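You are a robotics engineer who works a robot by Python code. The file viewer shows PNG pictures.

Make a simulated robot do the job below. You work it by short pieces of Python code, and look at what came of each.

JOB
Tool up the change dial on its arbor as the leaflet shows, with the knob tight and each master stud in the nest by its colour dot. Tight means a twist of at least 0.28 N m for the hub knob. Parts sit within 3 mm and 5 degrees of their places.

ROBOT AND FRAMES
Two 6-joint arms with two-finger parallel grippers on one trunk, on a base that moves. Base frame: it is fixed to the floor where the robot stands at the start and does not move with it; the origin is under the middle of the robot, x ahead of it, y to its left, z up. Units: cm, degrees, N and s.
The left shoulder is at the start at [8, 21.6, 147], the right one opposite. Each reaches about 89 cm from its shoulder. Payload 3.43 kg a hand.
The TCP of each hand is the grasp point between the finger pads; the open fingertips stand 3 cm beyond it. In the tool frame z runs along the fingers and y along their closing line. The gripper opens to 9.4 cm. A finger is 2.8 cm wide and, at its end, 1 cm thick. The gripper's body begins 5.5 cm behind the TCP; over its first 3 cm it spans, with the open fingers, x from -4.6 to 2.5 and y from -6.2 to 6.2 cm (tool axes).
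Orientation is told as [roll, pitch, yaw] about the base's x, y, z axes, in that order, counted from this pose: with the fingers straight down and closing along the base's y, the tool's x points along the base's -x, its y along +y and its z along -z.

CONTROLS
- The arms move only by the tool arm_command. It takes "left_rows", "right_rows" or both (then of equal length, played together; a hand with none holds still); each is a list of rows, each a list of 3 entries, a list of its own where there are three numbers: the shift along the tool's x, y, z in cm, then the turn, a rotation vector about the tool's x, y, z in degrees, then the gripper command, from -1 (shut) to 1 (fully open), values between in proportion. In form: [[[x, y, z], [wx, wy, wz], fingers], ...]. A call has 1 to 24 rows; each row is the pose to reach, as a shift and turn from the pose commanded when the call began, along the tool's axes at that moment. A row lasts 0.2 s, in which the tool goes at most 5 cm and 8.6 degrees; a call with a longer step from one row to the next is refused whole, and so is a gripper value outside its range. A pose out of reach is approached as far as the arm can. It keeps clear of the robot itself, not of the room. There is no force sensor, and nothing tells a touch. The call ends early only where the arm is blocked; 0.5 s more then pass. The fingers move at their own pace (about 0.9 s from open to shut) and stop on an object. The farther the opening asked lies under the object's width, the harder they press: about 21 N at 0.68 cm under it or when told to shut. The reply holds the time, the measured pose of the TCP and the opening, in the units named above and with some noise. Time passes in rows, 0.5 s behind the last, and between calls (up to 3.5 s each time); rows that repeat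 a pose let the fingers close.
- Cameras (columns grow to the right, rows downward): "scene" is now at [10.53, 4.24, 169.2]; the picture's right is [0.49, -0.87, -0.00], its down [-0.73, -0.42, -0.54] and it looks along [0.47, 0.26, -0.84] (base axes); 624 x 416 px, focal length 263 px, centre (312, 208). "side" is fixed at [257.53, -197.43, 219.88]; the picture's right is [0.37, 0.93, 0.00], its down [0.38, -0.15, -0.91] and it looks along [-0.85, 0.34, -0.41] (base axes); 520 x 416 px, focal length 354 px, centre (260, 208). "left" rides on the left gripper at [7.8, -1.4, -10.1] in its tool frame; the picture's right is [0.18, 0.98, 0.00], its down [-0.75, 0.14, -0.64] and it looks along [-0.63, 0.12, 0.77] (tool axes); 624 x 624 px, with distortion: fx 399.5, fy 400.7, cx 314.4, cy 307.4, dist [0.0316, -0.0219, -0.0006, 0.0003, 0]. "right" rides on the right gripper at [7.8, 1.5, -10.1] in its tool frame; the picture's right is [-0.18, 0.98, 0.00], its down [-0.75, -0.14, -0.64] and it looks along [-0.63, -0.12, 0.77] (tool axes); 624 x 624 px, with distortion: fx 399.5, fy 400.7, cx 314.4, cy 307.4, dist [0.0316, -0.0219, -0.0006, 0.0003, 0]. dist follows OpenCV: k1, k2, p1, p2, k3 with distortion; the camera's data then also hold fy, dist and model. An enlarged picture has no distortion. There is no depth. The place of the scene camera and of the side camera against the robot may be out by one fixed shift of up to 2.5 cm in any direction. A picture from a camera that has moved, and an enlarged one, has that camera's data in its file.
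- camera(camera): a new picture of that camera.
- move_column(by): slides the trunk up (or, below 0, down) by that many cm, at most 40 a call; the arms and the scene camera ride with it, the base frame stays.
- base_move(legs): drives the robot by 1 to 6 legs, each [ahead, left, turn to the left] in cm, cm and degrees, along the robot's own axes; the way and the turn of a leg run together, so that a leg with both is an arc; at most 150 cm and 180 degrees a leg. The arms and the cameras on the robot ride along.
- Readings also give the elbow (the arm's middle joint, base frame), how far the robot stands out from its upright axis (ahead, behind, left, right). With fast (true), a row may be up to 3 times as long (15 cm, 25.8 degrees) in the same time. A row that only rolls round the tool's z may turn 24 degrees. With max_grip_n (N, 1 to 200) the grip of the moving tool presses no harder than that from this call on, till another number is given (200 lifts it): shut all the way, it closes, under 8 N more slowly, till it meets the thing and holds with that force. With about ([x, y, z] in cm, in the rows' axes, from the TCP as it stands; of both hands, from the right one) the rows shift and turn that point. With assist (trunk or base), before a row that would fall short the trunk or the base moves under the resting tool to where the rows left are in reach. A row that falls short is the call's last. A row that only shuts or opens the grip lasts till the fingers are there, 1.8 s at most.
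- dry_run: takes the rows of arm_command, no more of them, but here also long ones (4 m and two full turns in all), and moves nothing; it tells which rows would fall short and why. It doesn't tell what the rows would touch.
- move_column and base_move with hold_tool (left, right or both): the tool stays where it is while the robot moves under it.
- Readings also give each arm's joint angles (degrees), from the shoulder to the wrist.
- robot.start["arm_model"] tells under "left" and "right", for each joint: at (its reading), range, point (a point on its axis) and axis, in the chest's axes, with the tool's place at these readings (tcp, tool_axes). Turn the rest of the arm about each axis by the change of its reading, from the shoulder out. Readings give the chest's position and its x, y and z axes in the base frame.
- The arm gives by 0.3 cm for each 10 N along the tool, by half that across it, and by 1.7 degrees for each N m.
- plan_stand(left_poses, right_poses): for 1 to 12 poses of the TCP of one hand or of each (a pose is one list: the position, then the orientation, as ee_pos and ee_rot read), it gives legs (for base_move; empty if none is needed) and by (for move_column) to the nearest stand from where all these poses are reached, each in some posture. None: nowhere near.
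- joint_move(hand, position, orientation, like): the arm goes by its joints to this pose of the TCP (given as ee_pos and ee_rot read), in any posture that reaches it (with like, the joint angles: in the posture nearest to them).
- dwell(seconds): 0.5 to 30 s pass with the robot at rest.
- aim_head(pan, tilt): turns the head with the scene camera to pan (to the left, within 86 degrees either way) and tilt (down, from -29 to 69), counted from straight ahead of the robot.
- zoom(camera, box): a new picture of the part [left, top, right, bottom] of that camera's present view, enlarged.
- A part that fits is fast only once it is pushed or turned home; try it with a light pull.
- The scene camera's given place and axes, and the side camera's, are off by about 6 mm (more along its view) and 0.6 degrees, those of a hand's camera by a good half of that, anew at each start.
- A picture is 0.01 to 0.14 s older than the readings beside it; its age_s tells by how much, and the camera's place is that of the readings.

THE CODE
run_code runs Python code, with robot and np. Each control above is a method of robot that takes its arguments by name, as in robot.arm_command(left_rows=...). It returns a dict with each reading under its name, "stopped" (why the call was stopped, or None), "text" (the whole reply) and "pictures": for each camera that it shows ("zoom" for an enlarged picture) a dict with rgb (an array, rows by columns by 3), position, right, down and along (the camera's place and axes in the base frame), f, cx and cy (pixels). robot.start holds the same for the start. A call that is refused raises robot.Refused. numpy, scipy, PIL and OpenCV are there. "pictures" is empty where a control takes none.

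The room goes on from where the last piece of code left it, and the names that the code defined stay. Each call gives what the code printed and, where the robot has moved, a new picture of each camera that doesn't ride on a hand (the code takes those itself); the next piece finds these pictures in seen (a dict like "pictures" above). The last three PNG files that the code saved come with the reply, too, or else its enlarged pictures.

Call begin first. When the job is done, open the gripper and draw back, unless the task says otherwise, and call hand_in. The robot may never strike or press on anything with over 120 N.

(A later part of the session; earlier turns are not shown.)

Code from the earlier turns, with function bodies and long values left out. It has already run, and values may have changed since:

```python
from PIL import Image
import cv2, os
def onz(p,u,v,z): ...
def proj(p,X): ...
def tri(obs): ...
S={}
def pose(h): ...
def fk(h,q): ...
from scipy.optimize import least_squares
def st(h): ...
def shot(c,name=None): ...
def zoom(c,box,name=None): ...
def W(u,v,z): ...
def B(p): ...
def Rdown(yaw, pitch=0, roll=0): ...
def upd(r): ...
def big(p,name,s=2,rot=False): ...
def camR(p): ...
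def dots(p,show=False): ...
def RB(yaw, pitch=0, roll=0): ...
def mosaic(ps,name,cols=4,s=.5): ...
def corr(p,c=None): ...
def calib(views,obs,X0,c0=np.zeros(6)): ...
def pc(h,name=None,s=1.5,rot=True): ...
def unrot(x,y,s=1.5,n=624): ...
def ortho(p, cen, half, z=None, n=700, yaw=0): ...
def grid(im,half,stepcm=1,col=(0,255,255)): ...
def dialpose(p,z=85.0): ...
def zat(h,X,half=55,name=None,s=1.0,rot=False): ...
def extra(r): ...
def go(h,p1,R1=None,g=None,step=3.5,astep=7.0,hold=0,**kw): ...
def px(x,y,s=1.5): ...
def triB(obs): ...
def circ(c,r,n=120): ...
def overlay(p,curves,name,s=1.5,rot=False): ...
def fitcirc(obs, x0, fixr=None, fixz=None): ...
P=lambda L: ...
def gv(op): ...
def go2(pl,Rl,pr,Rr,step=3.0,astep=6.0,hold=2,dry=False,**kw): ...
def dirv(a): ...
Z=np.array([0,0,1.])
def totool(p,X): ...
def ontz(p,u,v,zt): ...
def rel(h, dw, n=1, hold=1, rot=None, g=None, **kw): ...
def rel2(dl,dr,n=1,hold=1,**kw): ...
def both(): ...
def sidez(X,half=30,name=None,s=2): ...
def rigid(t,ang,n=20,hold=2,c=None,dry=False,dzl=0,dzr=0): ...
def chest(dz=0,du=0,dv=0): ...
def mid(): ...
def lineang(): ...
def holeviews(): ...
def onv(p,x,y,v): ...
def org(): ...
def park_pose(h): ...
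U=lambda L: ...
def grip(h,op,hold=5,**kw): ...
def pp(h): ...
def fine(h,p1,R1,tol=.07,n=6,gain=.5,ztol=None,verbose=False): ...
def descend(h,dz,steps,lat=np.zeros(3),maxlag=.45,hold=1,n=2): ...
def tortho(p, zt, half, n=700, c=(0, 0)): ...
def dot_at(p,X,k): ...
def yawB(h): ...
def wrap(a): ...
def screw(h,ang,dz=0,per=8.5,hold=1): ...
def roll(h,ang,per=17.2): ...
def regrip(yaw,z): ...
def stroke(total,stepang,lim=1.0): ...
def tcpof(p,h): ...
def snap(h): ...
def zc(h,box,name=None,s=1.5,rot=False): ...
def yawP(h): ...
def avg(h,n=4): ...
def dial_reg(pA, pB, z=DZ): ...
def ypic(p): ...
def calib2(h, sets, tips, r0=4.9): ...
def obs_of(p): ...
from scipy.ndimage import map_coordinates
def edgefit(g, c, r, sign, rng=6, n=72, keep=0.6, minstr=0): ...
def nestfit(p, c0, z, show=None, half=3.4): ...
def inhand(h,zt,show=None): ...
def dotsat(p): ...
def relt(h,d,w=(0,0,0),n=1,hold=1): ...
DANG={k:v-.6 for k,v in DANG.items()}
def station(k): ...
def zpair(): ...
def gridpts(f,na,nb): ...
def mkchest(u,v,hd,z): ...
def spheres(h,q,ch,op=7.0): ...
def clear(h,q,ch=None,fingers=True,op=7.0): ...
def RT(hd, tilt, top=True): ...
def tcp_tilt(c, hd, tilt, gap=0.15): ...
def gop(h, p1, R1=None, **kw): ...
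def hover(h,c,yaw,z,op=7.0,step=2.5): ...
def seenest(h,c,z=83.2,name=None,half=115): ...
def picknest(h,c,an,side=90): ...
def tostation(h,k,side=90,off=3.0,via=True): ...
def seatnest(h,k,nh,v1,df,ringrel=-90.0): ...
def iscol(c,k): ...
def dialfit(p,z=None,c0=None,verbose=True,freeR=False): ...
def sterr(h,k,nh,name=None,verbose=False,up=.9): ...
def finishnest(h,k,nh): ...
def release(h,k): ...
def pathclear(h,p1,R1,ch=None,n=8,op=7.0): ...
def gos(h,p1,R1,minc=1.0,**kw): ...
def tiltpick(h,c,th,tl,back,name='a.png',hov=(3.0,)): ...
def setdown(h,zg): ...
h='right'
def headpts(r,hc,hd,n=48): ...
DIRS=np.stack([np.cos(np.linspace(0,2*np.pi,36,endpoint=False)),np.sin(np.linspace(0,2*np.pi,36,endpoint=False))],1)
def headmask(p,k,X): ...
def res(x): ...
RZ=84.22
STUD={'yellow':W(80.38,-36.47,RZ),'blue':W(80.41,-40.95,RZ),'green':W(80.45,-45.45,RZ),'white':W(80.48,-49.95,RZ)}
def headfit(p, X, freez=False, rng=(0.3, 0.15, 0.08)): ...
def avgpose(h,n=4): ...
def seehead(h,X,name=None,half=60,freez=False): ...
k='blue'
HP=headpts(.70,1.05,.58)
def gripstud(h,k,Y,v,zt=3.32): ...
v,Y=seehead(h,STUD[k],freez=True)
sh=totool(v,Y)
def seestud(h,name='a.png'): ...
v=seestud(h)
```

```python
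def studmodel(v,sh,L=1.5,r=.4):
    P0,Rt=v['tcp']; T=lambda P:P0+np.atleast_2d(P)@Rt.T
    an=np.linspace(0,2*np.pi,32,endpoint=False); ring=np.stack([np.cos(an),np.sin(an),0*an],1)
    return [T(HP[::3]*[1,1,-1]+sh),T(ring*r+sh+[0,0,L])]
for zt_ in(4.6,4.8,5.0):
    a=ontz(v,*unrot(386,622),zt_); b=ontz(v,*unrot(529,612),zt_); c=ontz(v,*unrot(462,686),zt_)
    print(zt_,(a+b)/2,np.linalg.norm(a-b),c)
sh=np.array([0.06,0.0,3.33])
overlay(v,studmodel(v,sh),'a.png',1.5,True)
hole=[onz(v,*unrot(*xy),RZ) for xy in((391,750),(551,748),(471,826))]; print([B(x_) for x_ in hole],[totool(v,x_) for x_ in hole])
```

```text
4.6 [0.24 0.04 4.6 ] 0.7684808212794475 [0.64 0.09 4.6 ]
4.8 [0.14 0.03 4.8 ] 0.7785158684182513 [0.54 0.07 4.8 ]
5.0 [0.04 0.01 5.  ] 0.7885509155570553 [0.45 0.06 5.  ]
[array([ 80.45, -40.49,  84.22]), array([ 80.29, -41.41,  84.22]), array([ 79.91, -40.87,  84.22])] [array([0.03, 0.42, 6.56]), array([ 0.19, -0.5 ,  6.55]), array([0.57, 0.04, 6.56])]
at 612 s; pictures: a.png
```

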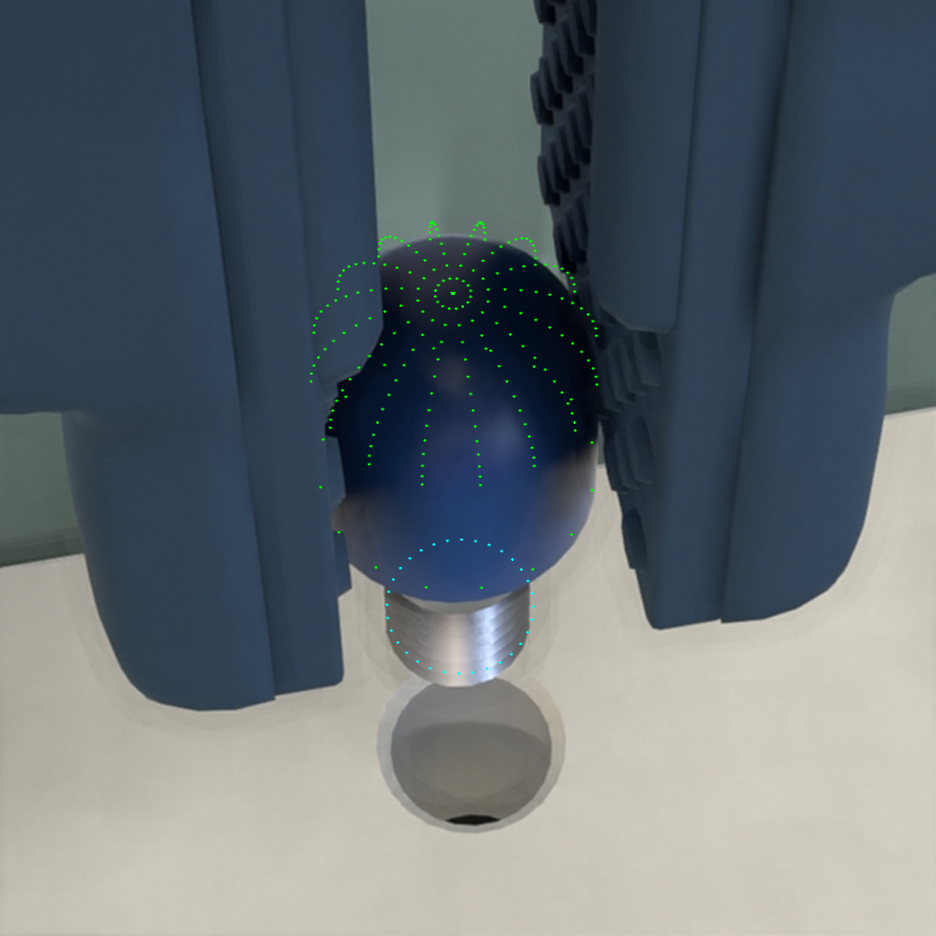

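```python
sh=np.array([0.12,0.01,3.35]); SL=1.6; BZ=2.0
def borefit(p,c0,z,show=None):
    # outer edge of the bore's chamfer on the boss top
    half=1.6; n=320; im=ortho(p,c0,half,z=z,n=n); g=cv2.GaussianBlur(np.log(im.astype(np.float32).mean(2)+8),(0,0),1.0); m0=(n-1)/2
    c=np.array([m0,m0]); an=np.linspace(0,2*np.pi,72,endpoint=False); gy,gx=np.gradient(g)
    best=[]
    for dx in np.arange(-25,25.1,1):
        for dy in np.arange(-25,25.1,1):
            xs=m0+dx+53*np.cos(an); ys=m0+dy+53*np.sin(an)
            d=map_coordinates(gx,[ys,xs],order=1)*np.cos(an)+map_coordinates(gy,[ys,xs],order=1)*np.sin(an)
            best.append((np.minimum(np.abs(d),.03).mean(),dx,dy))
    sc_,dx,dy=max(best); X=W(B(c0)[0]-dy/100,B(c0)[1]-dx/100,z)
    vis=np.clip((im/255.)**.6*255,0,255).astype(np.uint8); vis=cv2.resize(vis,None,fx=2,fy=2,interpolation=cv2.INTER_CUBIC)
    for (cx,cy),col in(((m0+dx,m0+dy),(0,255,0)),((m0,m0),(255,0,255))):
        for a in an[::2]: cv2.circle(vis,(int((2*(cx+53*np.cos(a))+.5)*8),int((2*(cy+53*np.sin(a))+.5)*8)),6,col,-1,cv2.LINE_AA,3)
    if show: Image.fromarray(vis).save(show)
    print('bore off prediction',(-dy/100,-dx/100),'score',round(sc_,4)); return X
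def studto(h,k,yaw):
    gop(h,pose(h)[0]*[1,1,0]+95*Z,pose(h)[1],step=2.5)
    upd(robot.move_column(by=149.3-S['chest position'][2])); pp(h)
    gos(h,W(66,-24,100),RB(yaw),step=3.5)
    tp=station(k)*[1,1,0]
    gos(h,tp+100*Z,RB(yaw),step=3); gop(h,tp+98.3*Z,RB(yaw),step=.8,hold=2); pp(h); print(S['right_joint angles'])
def seebore(h,k):
    v=zat(h,station(k)+BZ*Z+.6*Z,70,'a.png',1.5,True); df=dialfit(v['full']); c=df[2]+8.8*dirv(DANG[k]+df[1])+BZ*Z
    X=borefit(v,c,c[2],'b.png'); print('bore in tool',totool(v,X),'predicted',totool(v,c)); return v,X,c
studto(h,'blue',0); v,X,c=seebore(h,'blue'); big(v['full'],'c.png',1.5,True)
```

```text
right [ 80.37 -40.97 100.07] [0.  0.  0.2] 1.32
  path clearance [13.  16.7 23.   5.1 20.2] end q [  -9.    6.    0.  103.    0. -109.    9.] True
  path clearance [11.2 31.  23.   3.2 34.5] end q [ -49.    3.    0.  108.    0. -110.   49.] True
  miss right 0.59 0.33 right joints allow a turn about the tool's z of: [120.0, -220.0] [-49.5, 3.2, 0.0, 106.3, 0.0, -109.4, 49.7]
right [51.61 -2.23 98.5 ] [0.1 0.  0.2] 1.32
[-49.1, 2.3, 0.0, 105.0, 0.0, -107.3, 48.7]
dial [57.96 -8.37 89.6 ] rot 0.29 R 11.942 mad 0.011 {'yellow': 7, 'rim': 80, 'blue': 8, 'green': 40}
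bore off prediction (np.float64(0.08), np.float64(-0.01)) score 0.0246
bore in tool [-0.06 -0.11  6.84] predicted [ 0.02 -0.1   6.84]
at 619 s; pictures: scene, side, a.png, b.png, c.png
```

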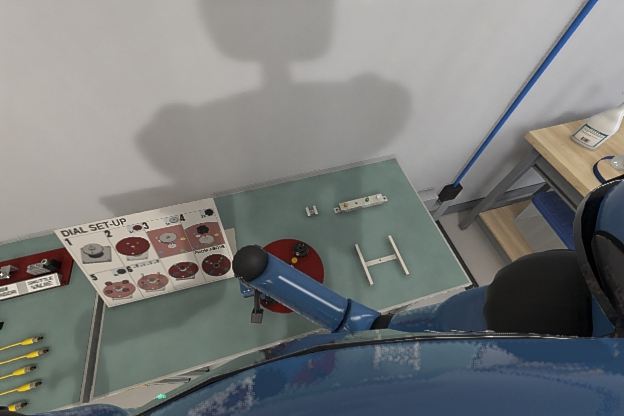

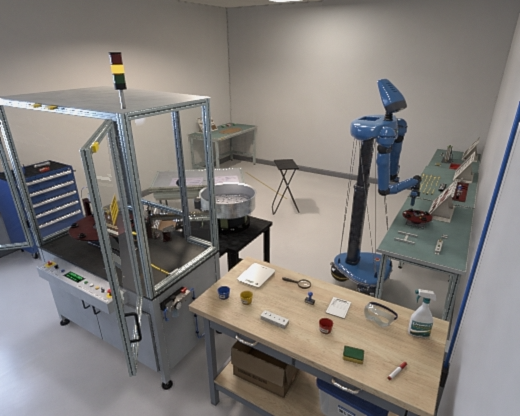

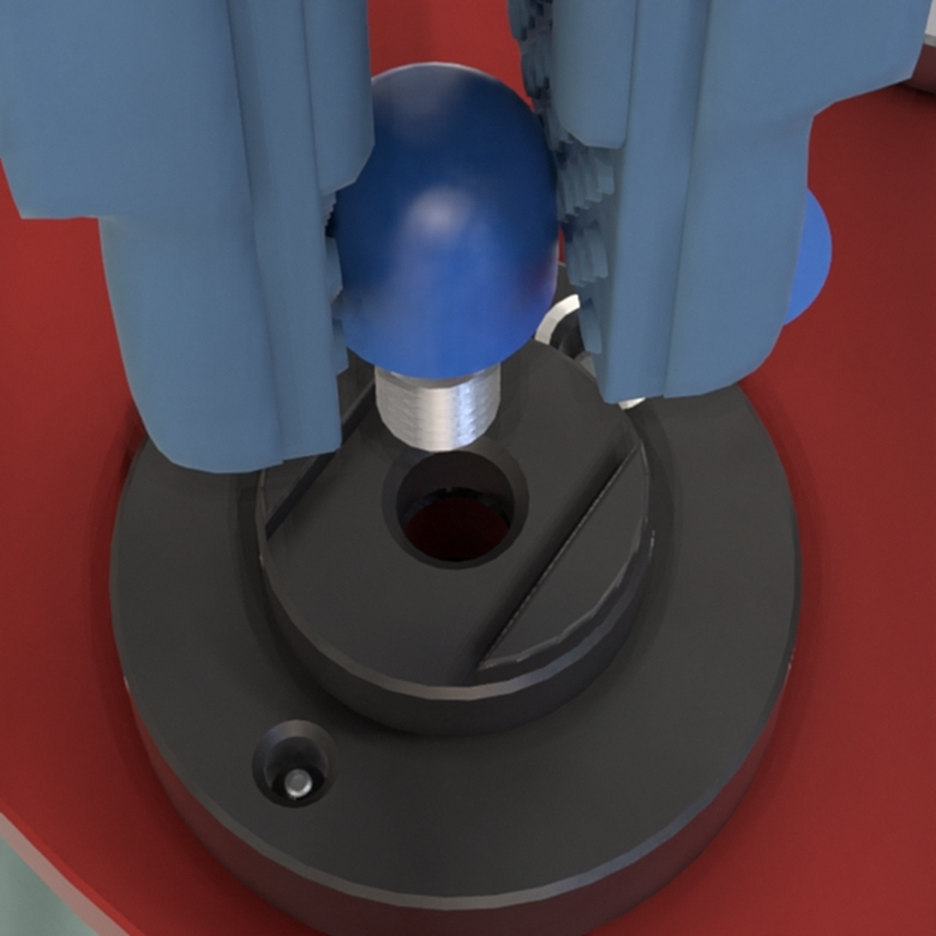

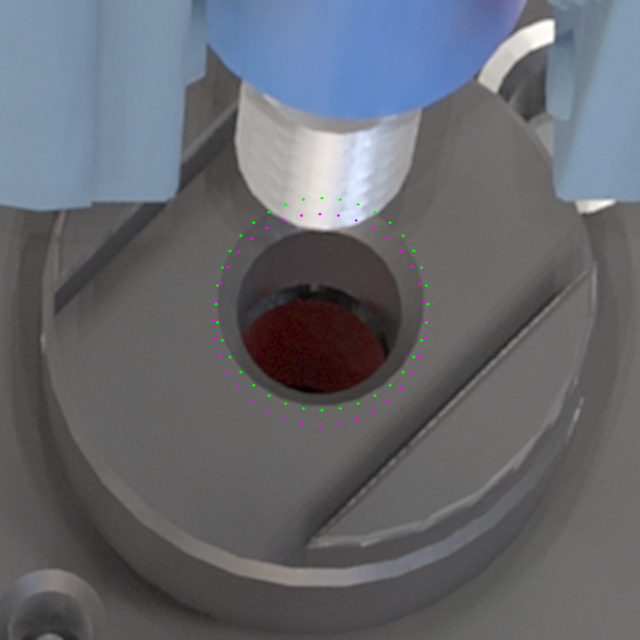

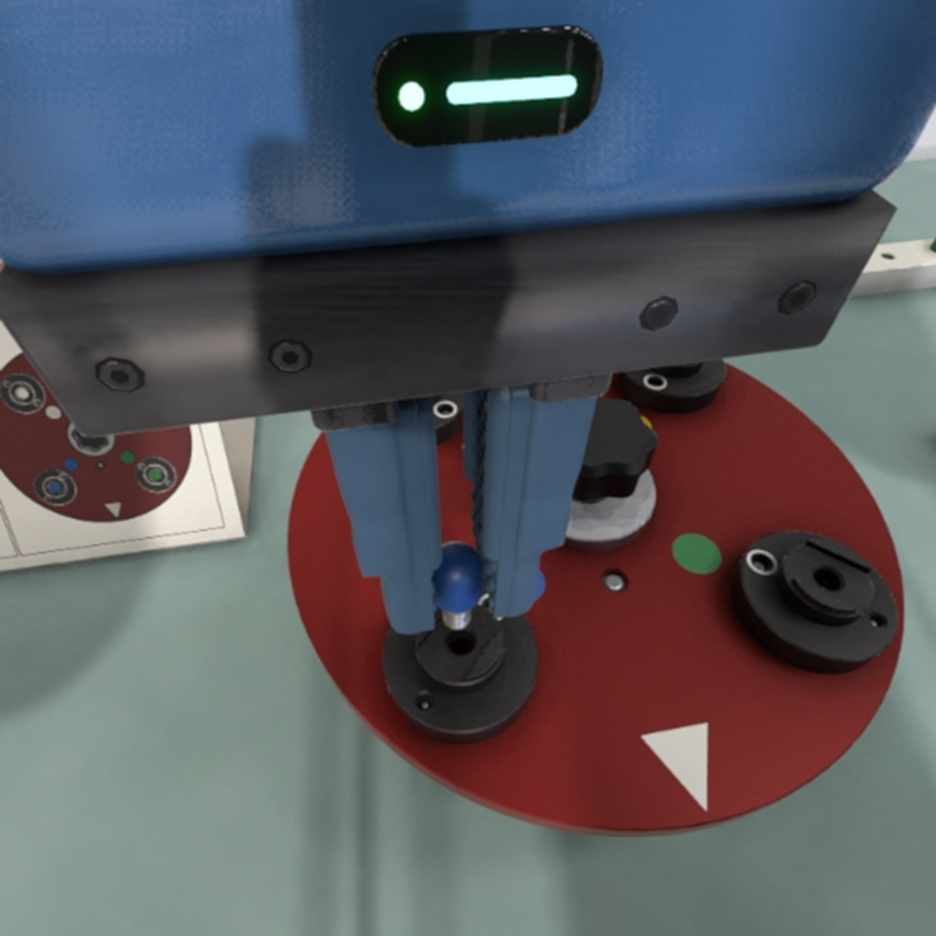

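```python
t=totool(v,X); e=t-sh; relt(h,[e[0],e[1],e[2]-SL-.45],n=4,hold=2); pp(h)
v,X,c=seebore(h,'blue'); off=np.array([0.08,-0.01])
print('err by dial',totool(v,c+W(off[0],off[1],0))-sh,'by bore',totool(v,X)-sh)
```

```text
right [51.89 -2.34 97.3 ] [0.1 0.  0.2] 1.32
dial [57.99 -8.37 89.68] rot 0.7 R 11.954 mad 0.008 {'rim': 73, 'blue': 10, 'green': 40, 'white': 5}
bore off prediction (np.float64(0.12), np.float64(0.03)) score 0.0232
bore in tool [ 0.09 -0.02  5.61] predicted [ 0.21 -0.05  5.61]
err by dial [ 0.01 -0.07  2.26] by bore [-0.03 -0.03  2.26]
at 621 s; pictures: scene, side, a.png, b.png
```

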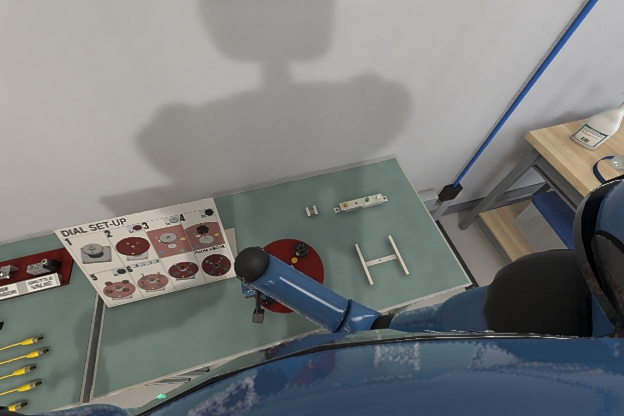

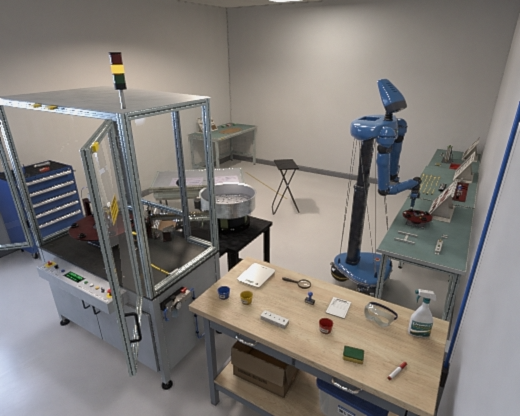

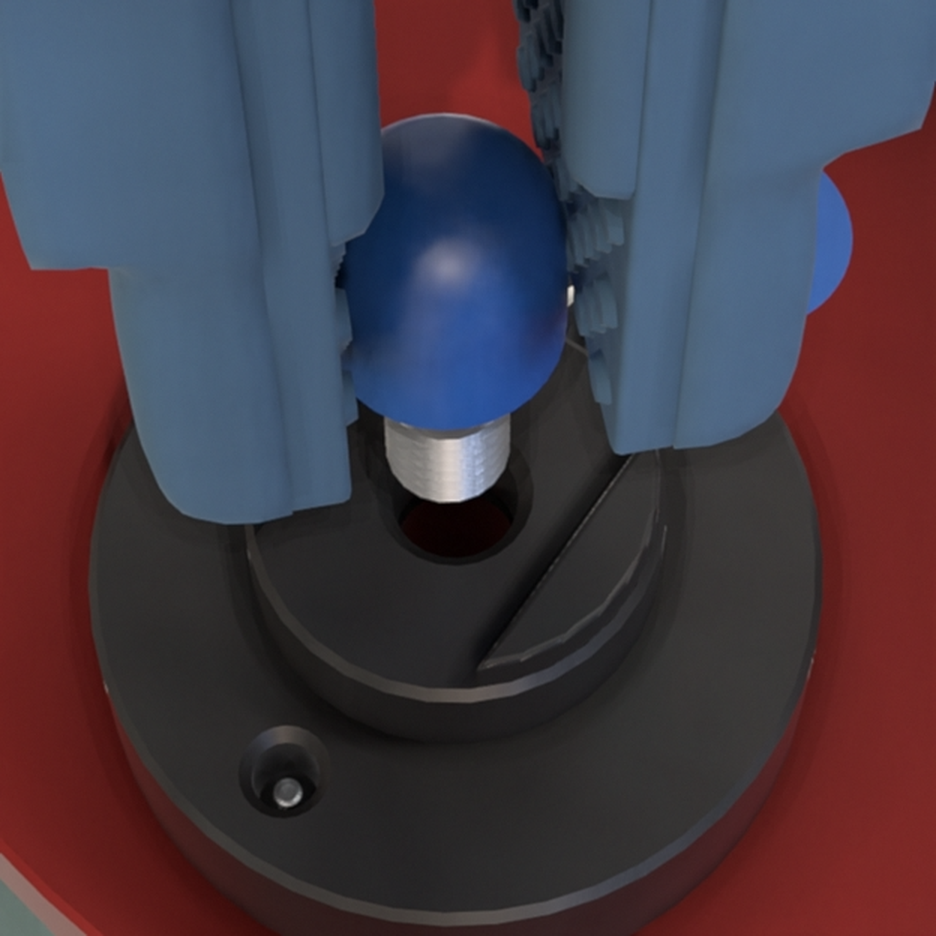

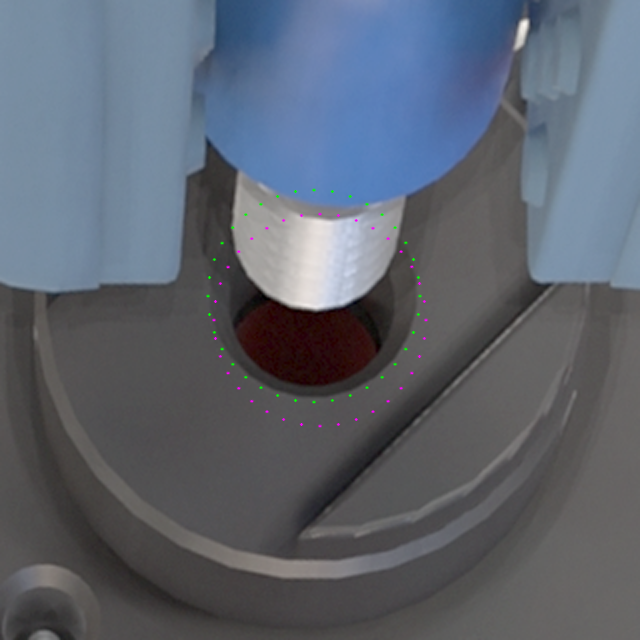

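```python
relt(h,[-0.02,-0.03,0]); lag=descend(h,1.2,4,maxlag=.4)
v,X,c=seebore(h,'blue'); print(totool(v,c)-sh)
```

```text
[51.95 -2.47 97.04] lag 0.1 [0.1 0.  0.2] 1.32
   [51.96 -2.46 96.82] lag 0.18 [0.1 0.  0.2] 1.32
   [51.83 -2.32 96.43] lag 0.09 [0.1 0.2 0.3] 1.32
   [51.88 -2.26 96.2 ] lag 0.16 [0.  0.1 0.3] 1.32
dial [57.9  -8.53 89.56] rot 0.51 R 11.947 mad 0.01 {'rim': 62, 'blue': 7, 'green': 40, 'white': 4}
bore off prediction (np.float64(0.25), np.float64(0.09)) score 0.0192
bore in tool [-0.03  0.05  4.57] predicted [ 0.22 -0.04  4.57]
[ 0.1  -0.05  1.22]
at 624 s; pictures: scene, side, a.png, b.png
```

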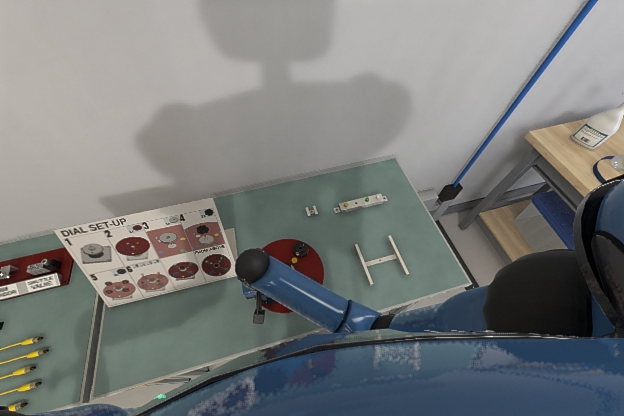

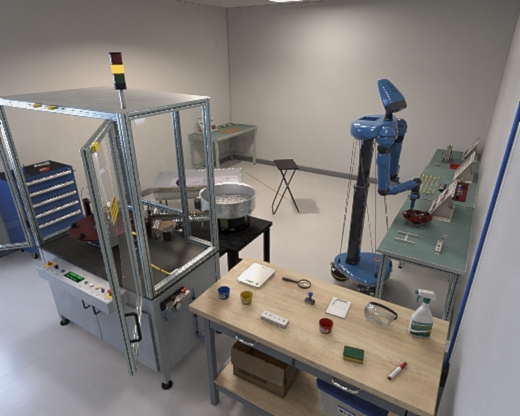

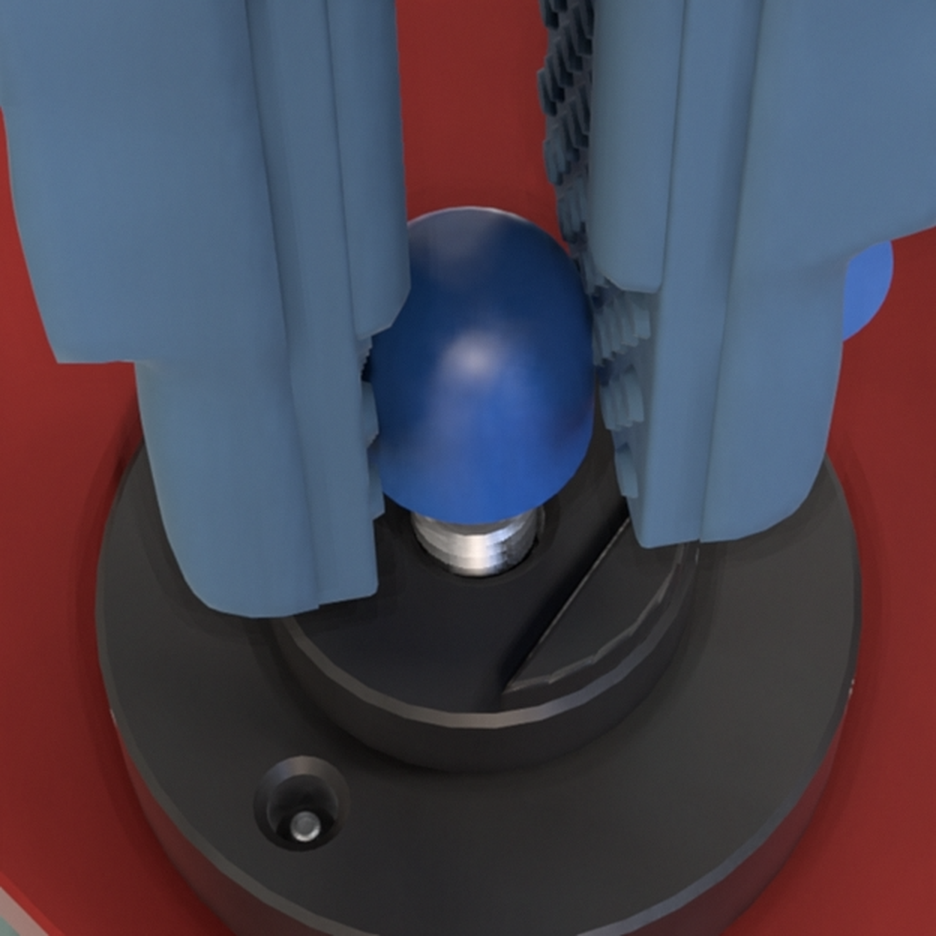

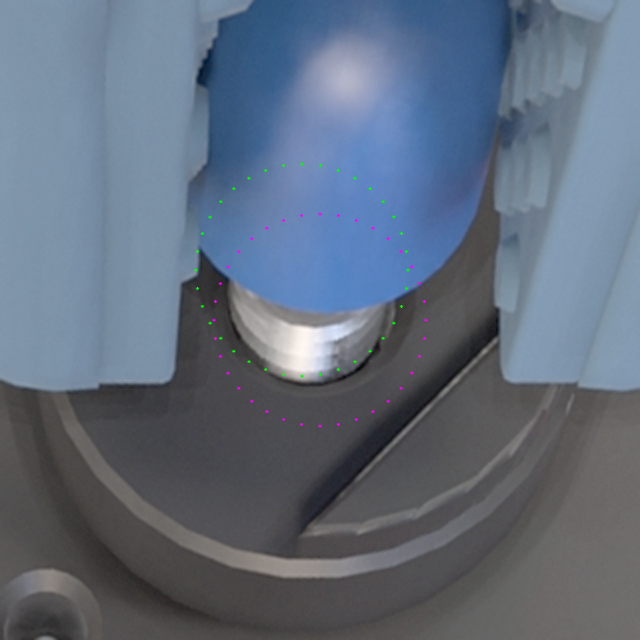

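```python
lag=descend(h,1.25,5,maxlag=.35)
v,X,c=seebore(h,'blue'); print(totool(v,c)-sh)
```

```text
[51.79 -2.32 95.89] lag -0.06 [-0.1 -0.1  0.1] 1.32
   [51.82 -2.4  95.59] lag -0.11 [ 0.  -0.1  0.1] 1.32
   [51.93 -2.32 95.31] lag -0.14 [-0.1 -0.1  0.1] 1.32
   [51.84 -2.33 95.25] lag 0.05 [-0.1  0.   0.1] 1.32
   [51.82 -2.33 95.21] lag 0.26 [-0.1 -0.1  0.1] 1.32
dial [57.95 -8.35 89.63] rot 1.17 R 11.977 mad 0.007 {'rim': 51, 'green': 40, 'white': 2}
bore off prediction (np.float64(0.25), np.float64(-0.12)) score 0.022
bore in tool [ 0.   -0.21  3.53] predicted [ 0.25 -0.09  3.53]
[ 0.13 -0.1   0.18]
at 628 s; pictures: scene, side, a.png, b.png
```

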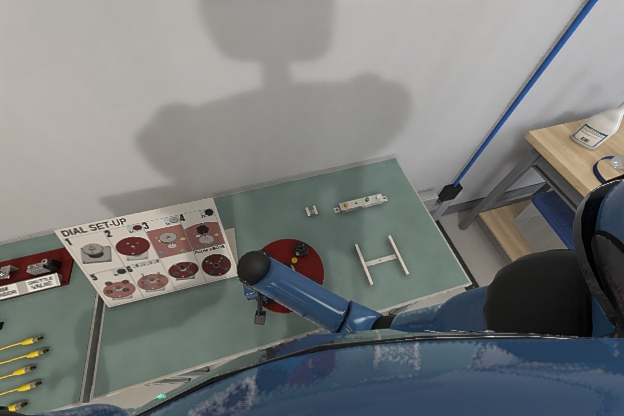

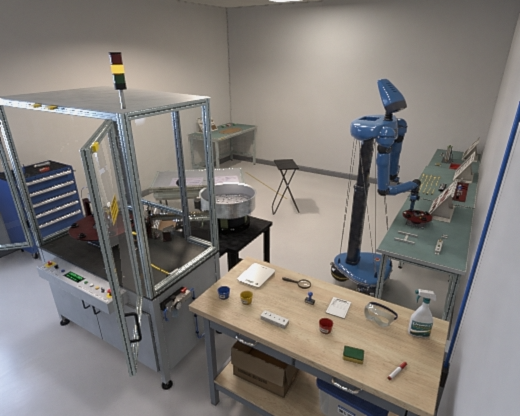

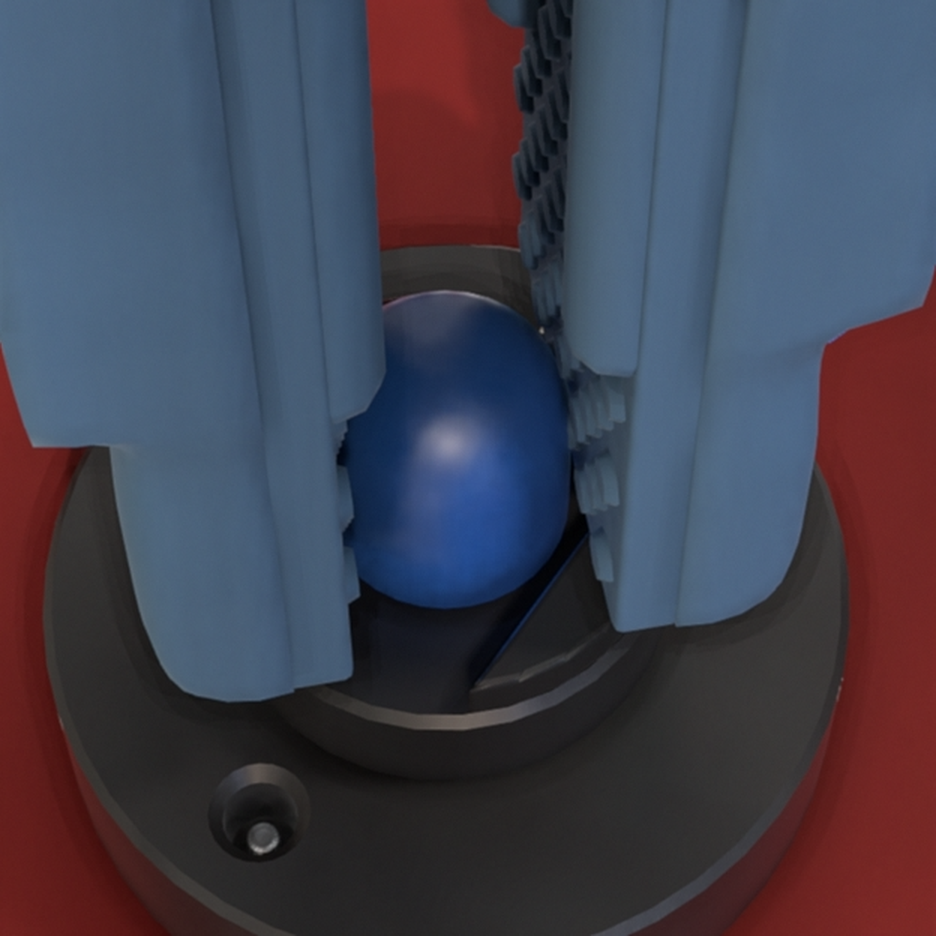

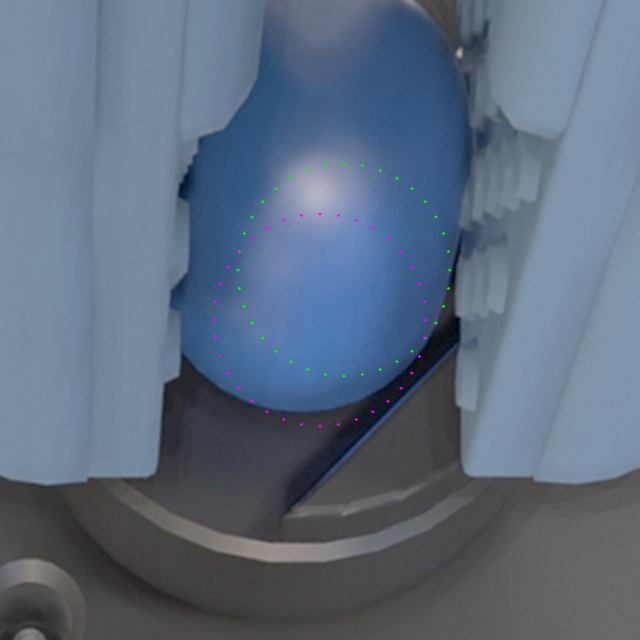

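```python
lag=descend(h,.25,1); rel(h,.45*Z,n=2,hold=1); pp(h)
grip(h,3.4,hold=3); v1=zat(h,station('blue')+2.6*Z,70,'a.png',1.5,True)
rel(h,3.5*Z,n=5,hold=1); pp(h)
v=zat(h,station('blue')+2.6*Z,70,'b.png',1.5,True); df=dialfit(v['full'])
c=df[2]+8.8*dirv(DANG['blue']+df[1])+2.2*Z; Y=headfit(v,c,True); print(B(Y-c))
```

```text
[51.83 -2.32 95.2 ] lag 0.24 [-0.1 -0.1  0.1] 1.32
right [51.83 -2.33 95.23] [-0.1  0.   0.1] 1.32
right [51.89 -2.45 98.58] [0.  0.  0.1] 3.43
dial [58.08 -8.6  89.58] rot 0.09 R 11.974 mad 0.017 {'rim': 79, 'blue': 17, 'green': 40, 'white': 40}
head [51.75 -2.38 91.9 ] inliers 36 tool [0.24 0.17 6.64]
[-0.1   0.01  0.12]
at 632 s; pictures: scene, side, a.png, b.png
```

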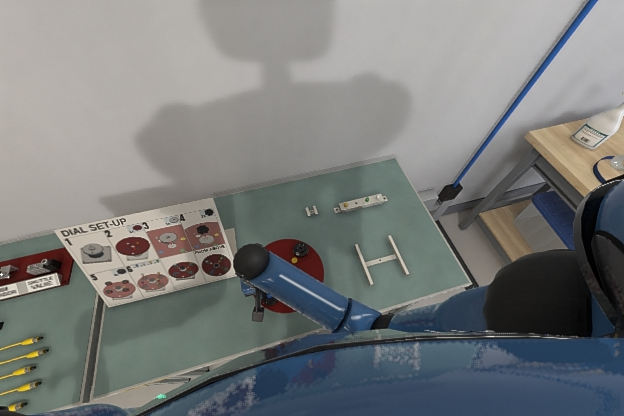

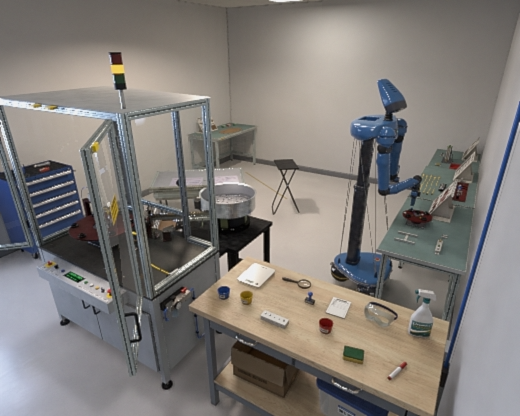

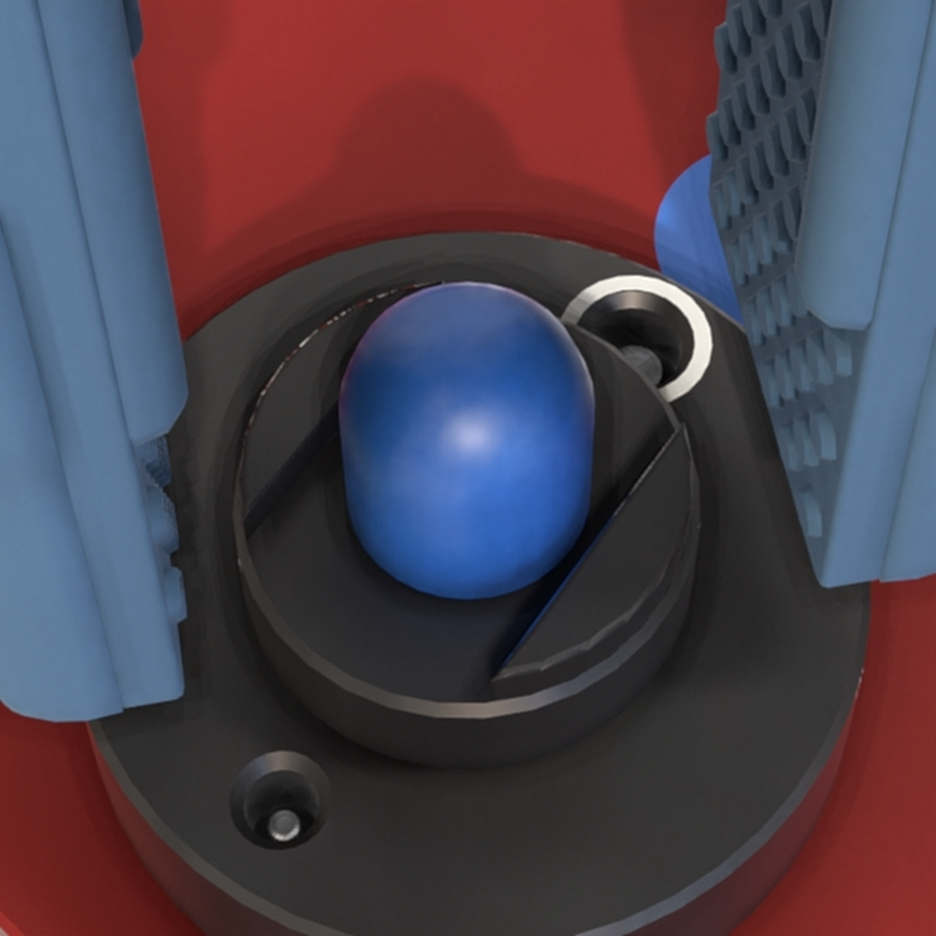

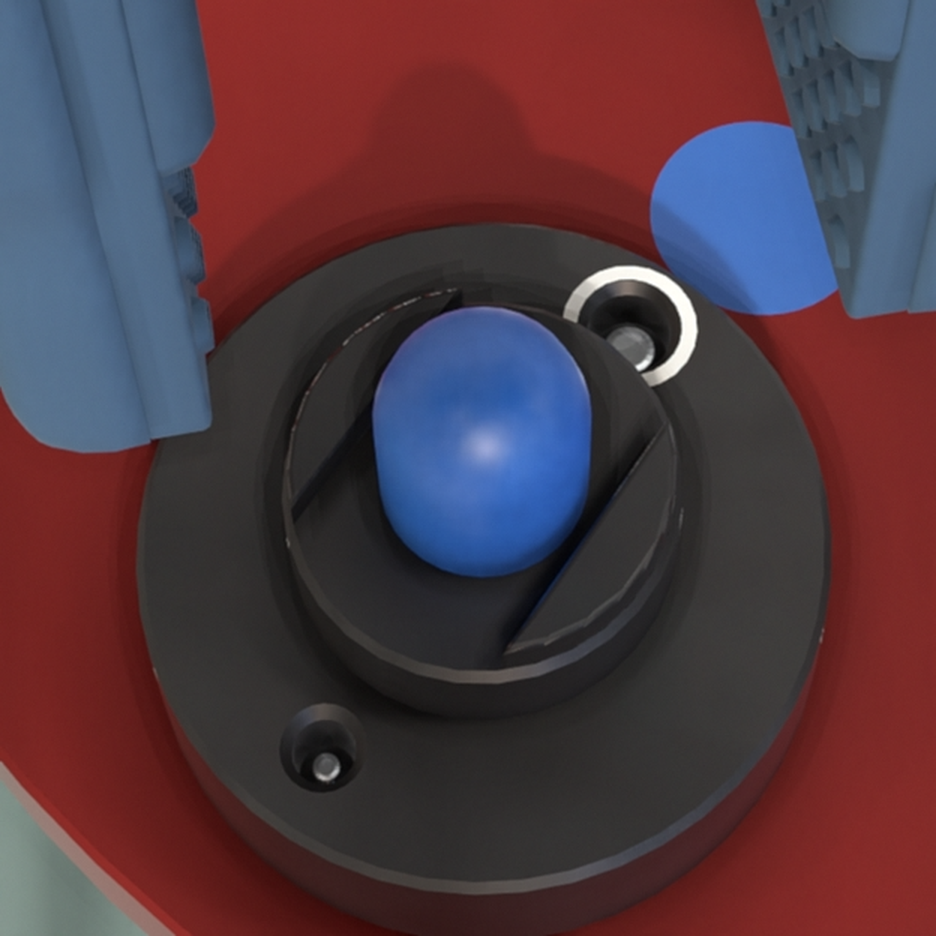

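```python
BZ=2.15
def tostud(h,k):
    gop(h,pose(h)[0]*[1,1,0]+100*Z,pose(h)[1],step=2)
    gos(h,W(66,-26,100),RB(0),step=3.5,g=gv(3.6))
    gos(h,STUD[k]*[1,1,0]+W(-1,0,98),RB(0),step=3.5)
    upd(robot.move_column(by=144.2-S['chest position'][2]))
    gop(h,STUD[k]*[1,1,0]+90.2*Z,RB(0),step=1.2,hold=2); pp(h)
    v,Y=seehead(h,STUD[k],'a.png'); big(v['full'],'b.png',1.2,True); return v,Y
k='white'; v,Y=tostud(h,k)
```

```text
path clearance [11.2 29.3 23.   3.2 32.8] end q [  -6.    6.    0.  103.    0. -109.    6.] True
  path clearance [14.3 15.8 21.   7.7 19.3] end q [ 21.  35.   0.  56.   0. -91. -21.] True
right [ 80.46 -50.01  90.24] [ 0.  -0.2  0.3] 3.61
head [ 80.5  -49.95  84.22] inliers 30 tool [-0.03 -0.04  6.08]
at 640 s; pictures: scene, side, a.png, b.png
```

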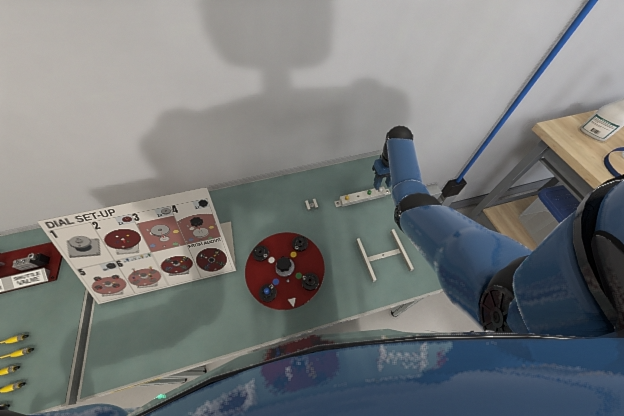

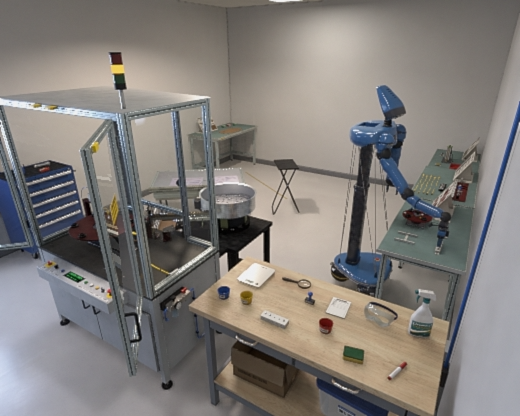

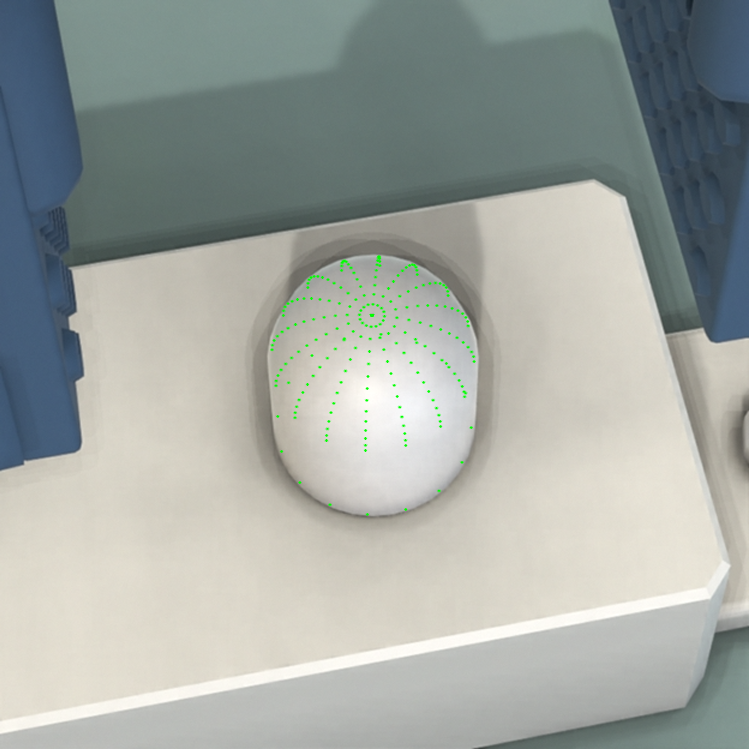

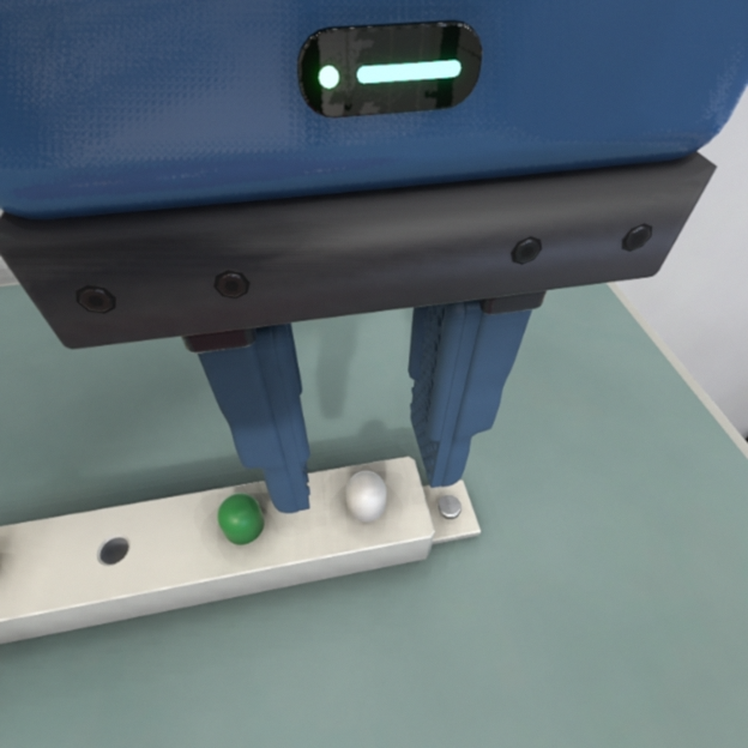

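```python
def pickstud(h,k,Y,v):
    t=gripstud(h,k,Y,v,zt=3.38)
    v,Y=seehead(h,STUD[k],freez=True); t2=totool(v,Y); print('stud in tool',t,t2)
    if abs(t[1])>.15 or abs(t[0])>.4: raise RuntimeError('off')
    grip(h,1.9,hold=1); print('opening',grip(h,0,hold=4)); pp(h); zs=[t[2],t2[2],pose(h)[0][2]-RZ]
    rel(h,3.2*Z,n=8,hold=1); pp(h); zs.append(pose(h)[0][2]-RZ-3.2); zt=float(np.mean(zs)); print('zt',zs)
    P0,Rt=pose(h); v=zat(h,P0+Rt@np.array([0,0,3.4]),60)
    o=totool(v,np.array(v['position'])); s_=o+(t2-o)*(zt-o[2])/(t2[2]-o[2]); s_[1]=0.01
    overlay(v,studmodel(v,s_),'b.png',1.5,True); print('sh',s_); return s_,v
sh,vh=pickstud(h,k,Y,v)
```

```text
head [ 80.51 -49.96  84.22] inliers 30 tool [-0.   -0.03  3.34]
height 3.333794852479272
head [ 80.41 -49.94  84.39] inliers 34 tool [ 0.1  -0.02  3.17]
stud in tool [-0.   -0.03  3.33] [ 0.1  -0.02  3.17]
opening 1.3
right [ 80.46 -49.98  87.57] [ 0.  -0.1  0.3] 1.3
right [ 80.38 -49.95  90.69] [ 0.  -0.1  0.3] 1.3
zt [np.float64(3.333794852479272), np.float64(3.1689899464266205), np.float64(3.3499999999999943), np.float64(3.2699999999999987)]
sh [0.03 0.01 3.28]
at 647 s; pictures: scene, side, a.png, b.png
```

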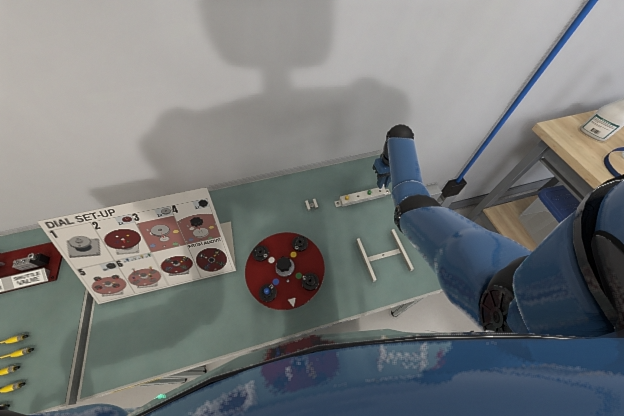

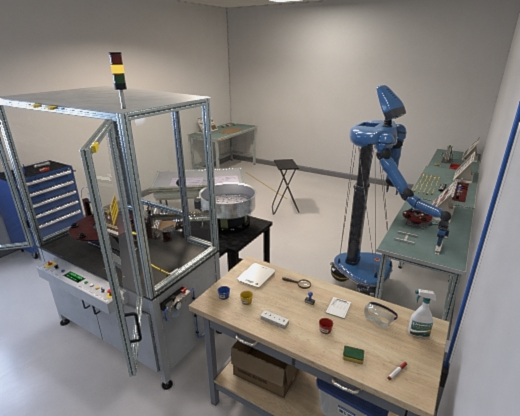

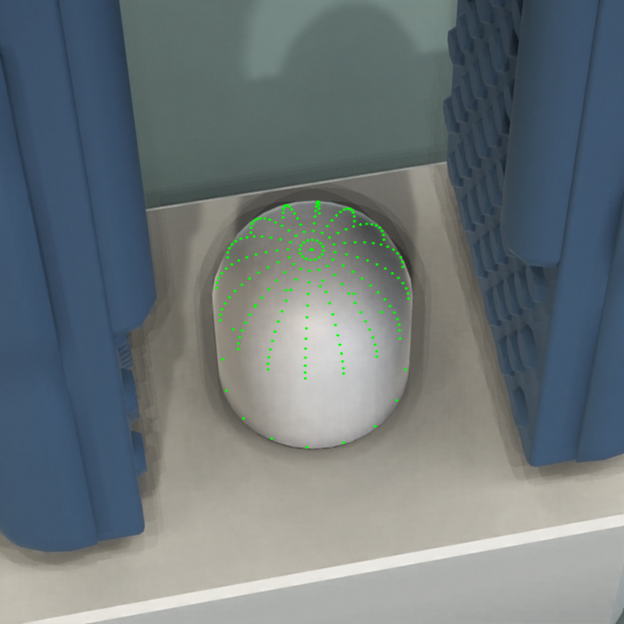

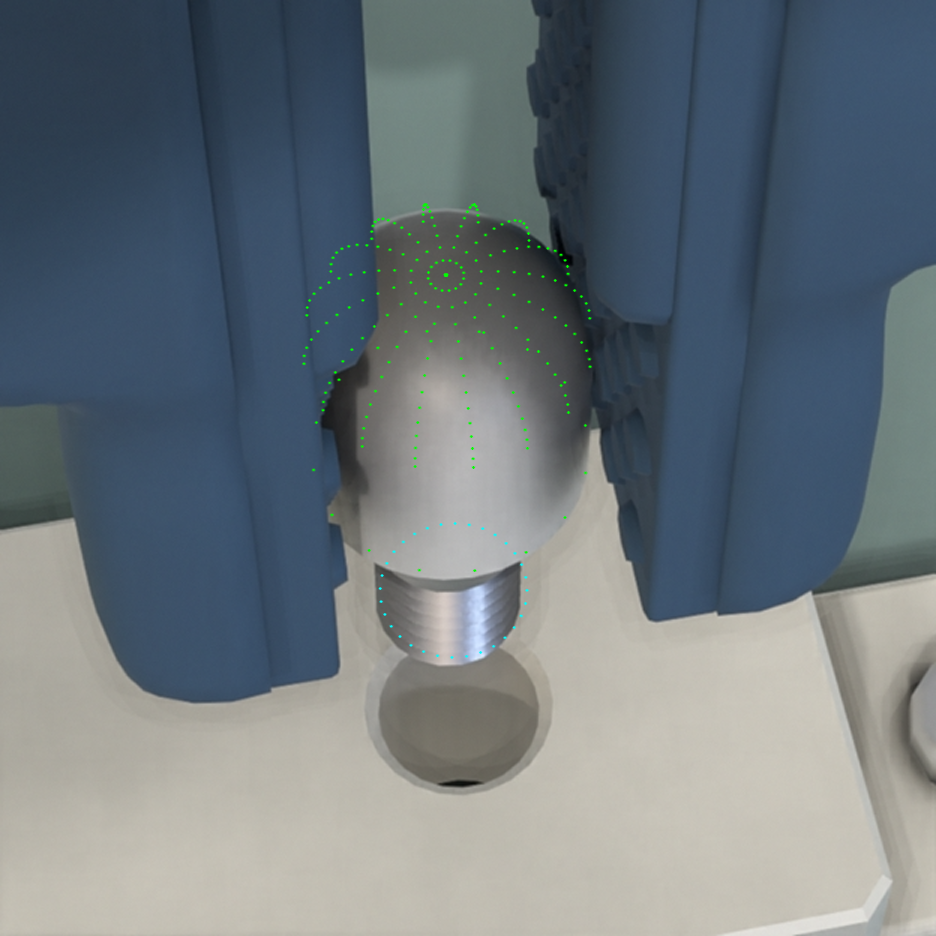

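```python
sh=np.array([0.07,0.03,3.28])
studto(h,'white',0); v,X,c=seebore(h,'white'); big(v['full'],'c.png',1.2,True)
```

```text
right [ 80.56 -50.09 100.1 ] [-0.1 -0.1  0.3] 1.3
  path clearance [13.  16.6 23.   5.1 20. ] end q [  -9.    6.    0.  103.    0. -109.    9.] True
  path clearance [11.6 29.5 23.   4.8 33. ] end q [ -37.   17.    0.   88.    0. -105.   37.] True
right [64.39 -2.21 98.29] [0.  0.1 0.2] 1.3
[-37.1, 17.0, 0.0, 85.3, 0.0, -102.4, 36.8]
dial [57.93 -8.52 89.67] rot 0.02 R 11.939 mad 0.003 {'yellow': 40, 'rim': 25, 'white': 40}
bore off prediction (np.float64(-0.06), np.float64(0.04)) score 0.0243
bore in tool [ 0.17 -0.05  6.52] predicted [ 0.11 -0.09  6.52]
at 655 s; pictures: scene, side, a.png, b.png, c.png
```

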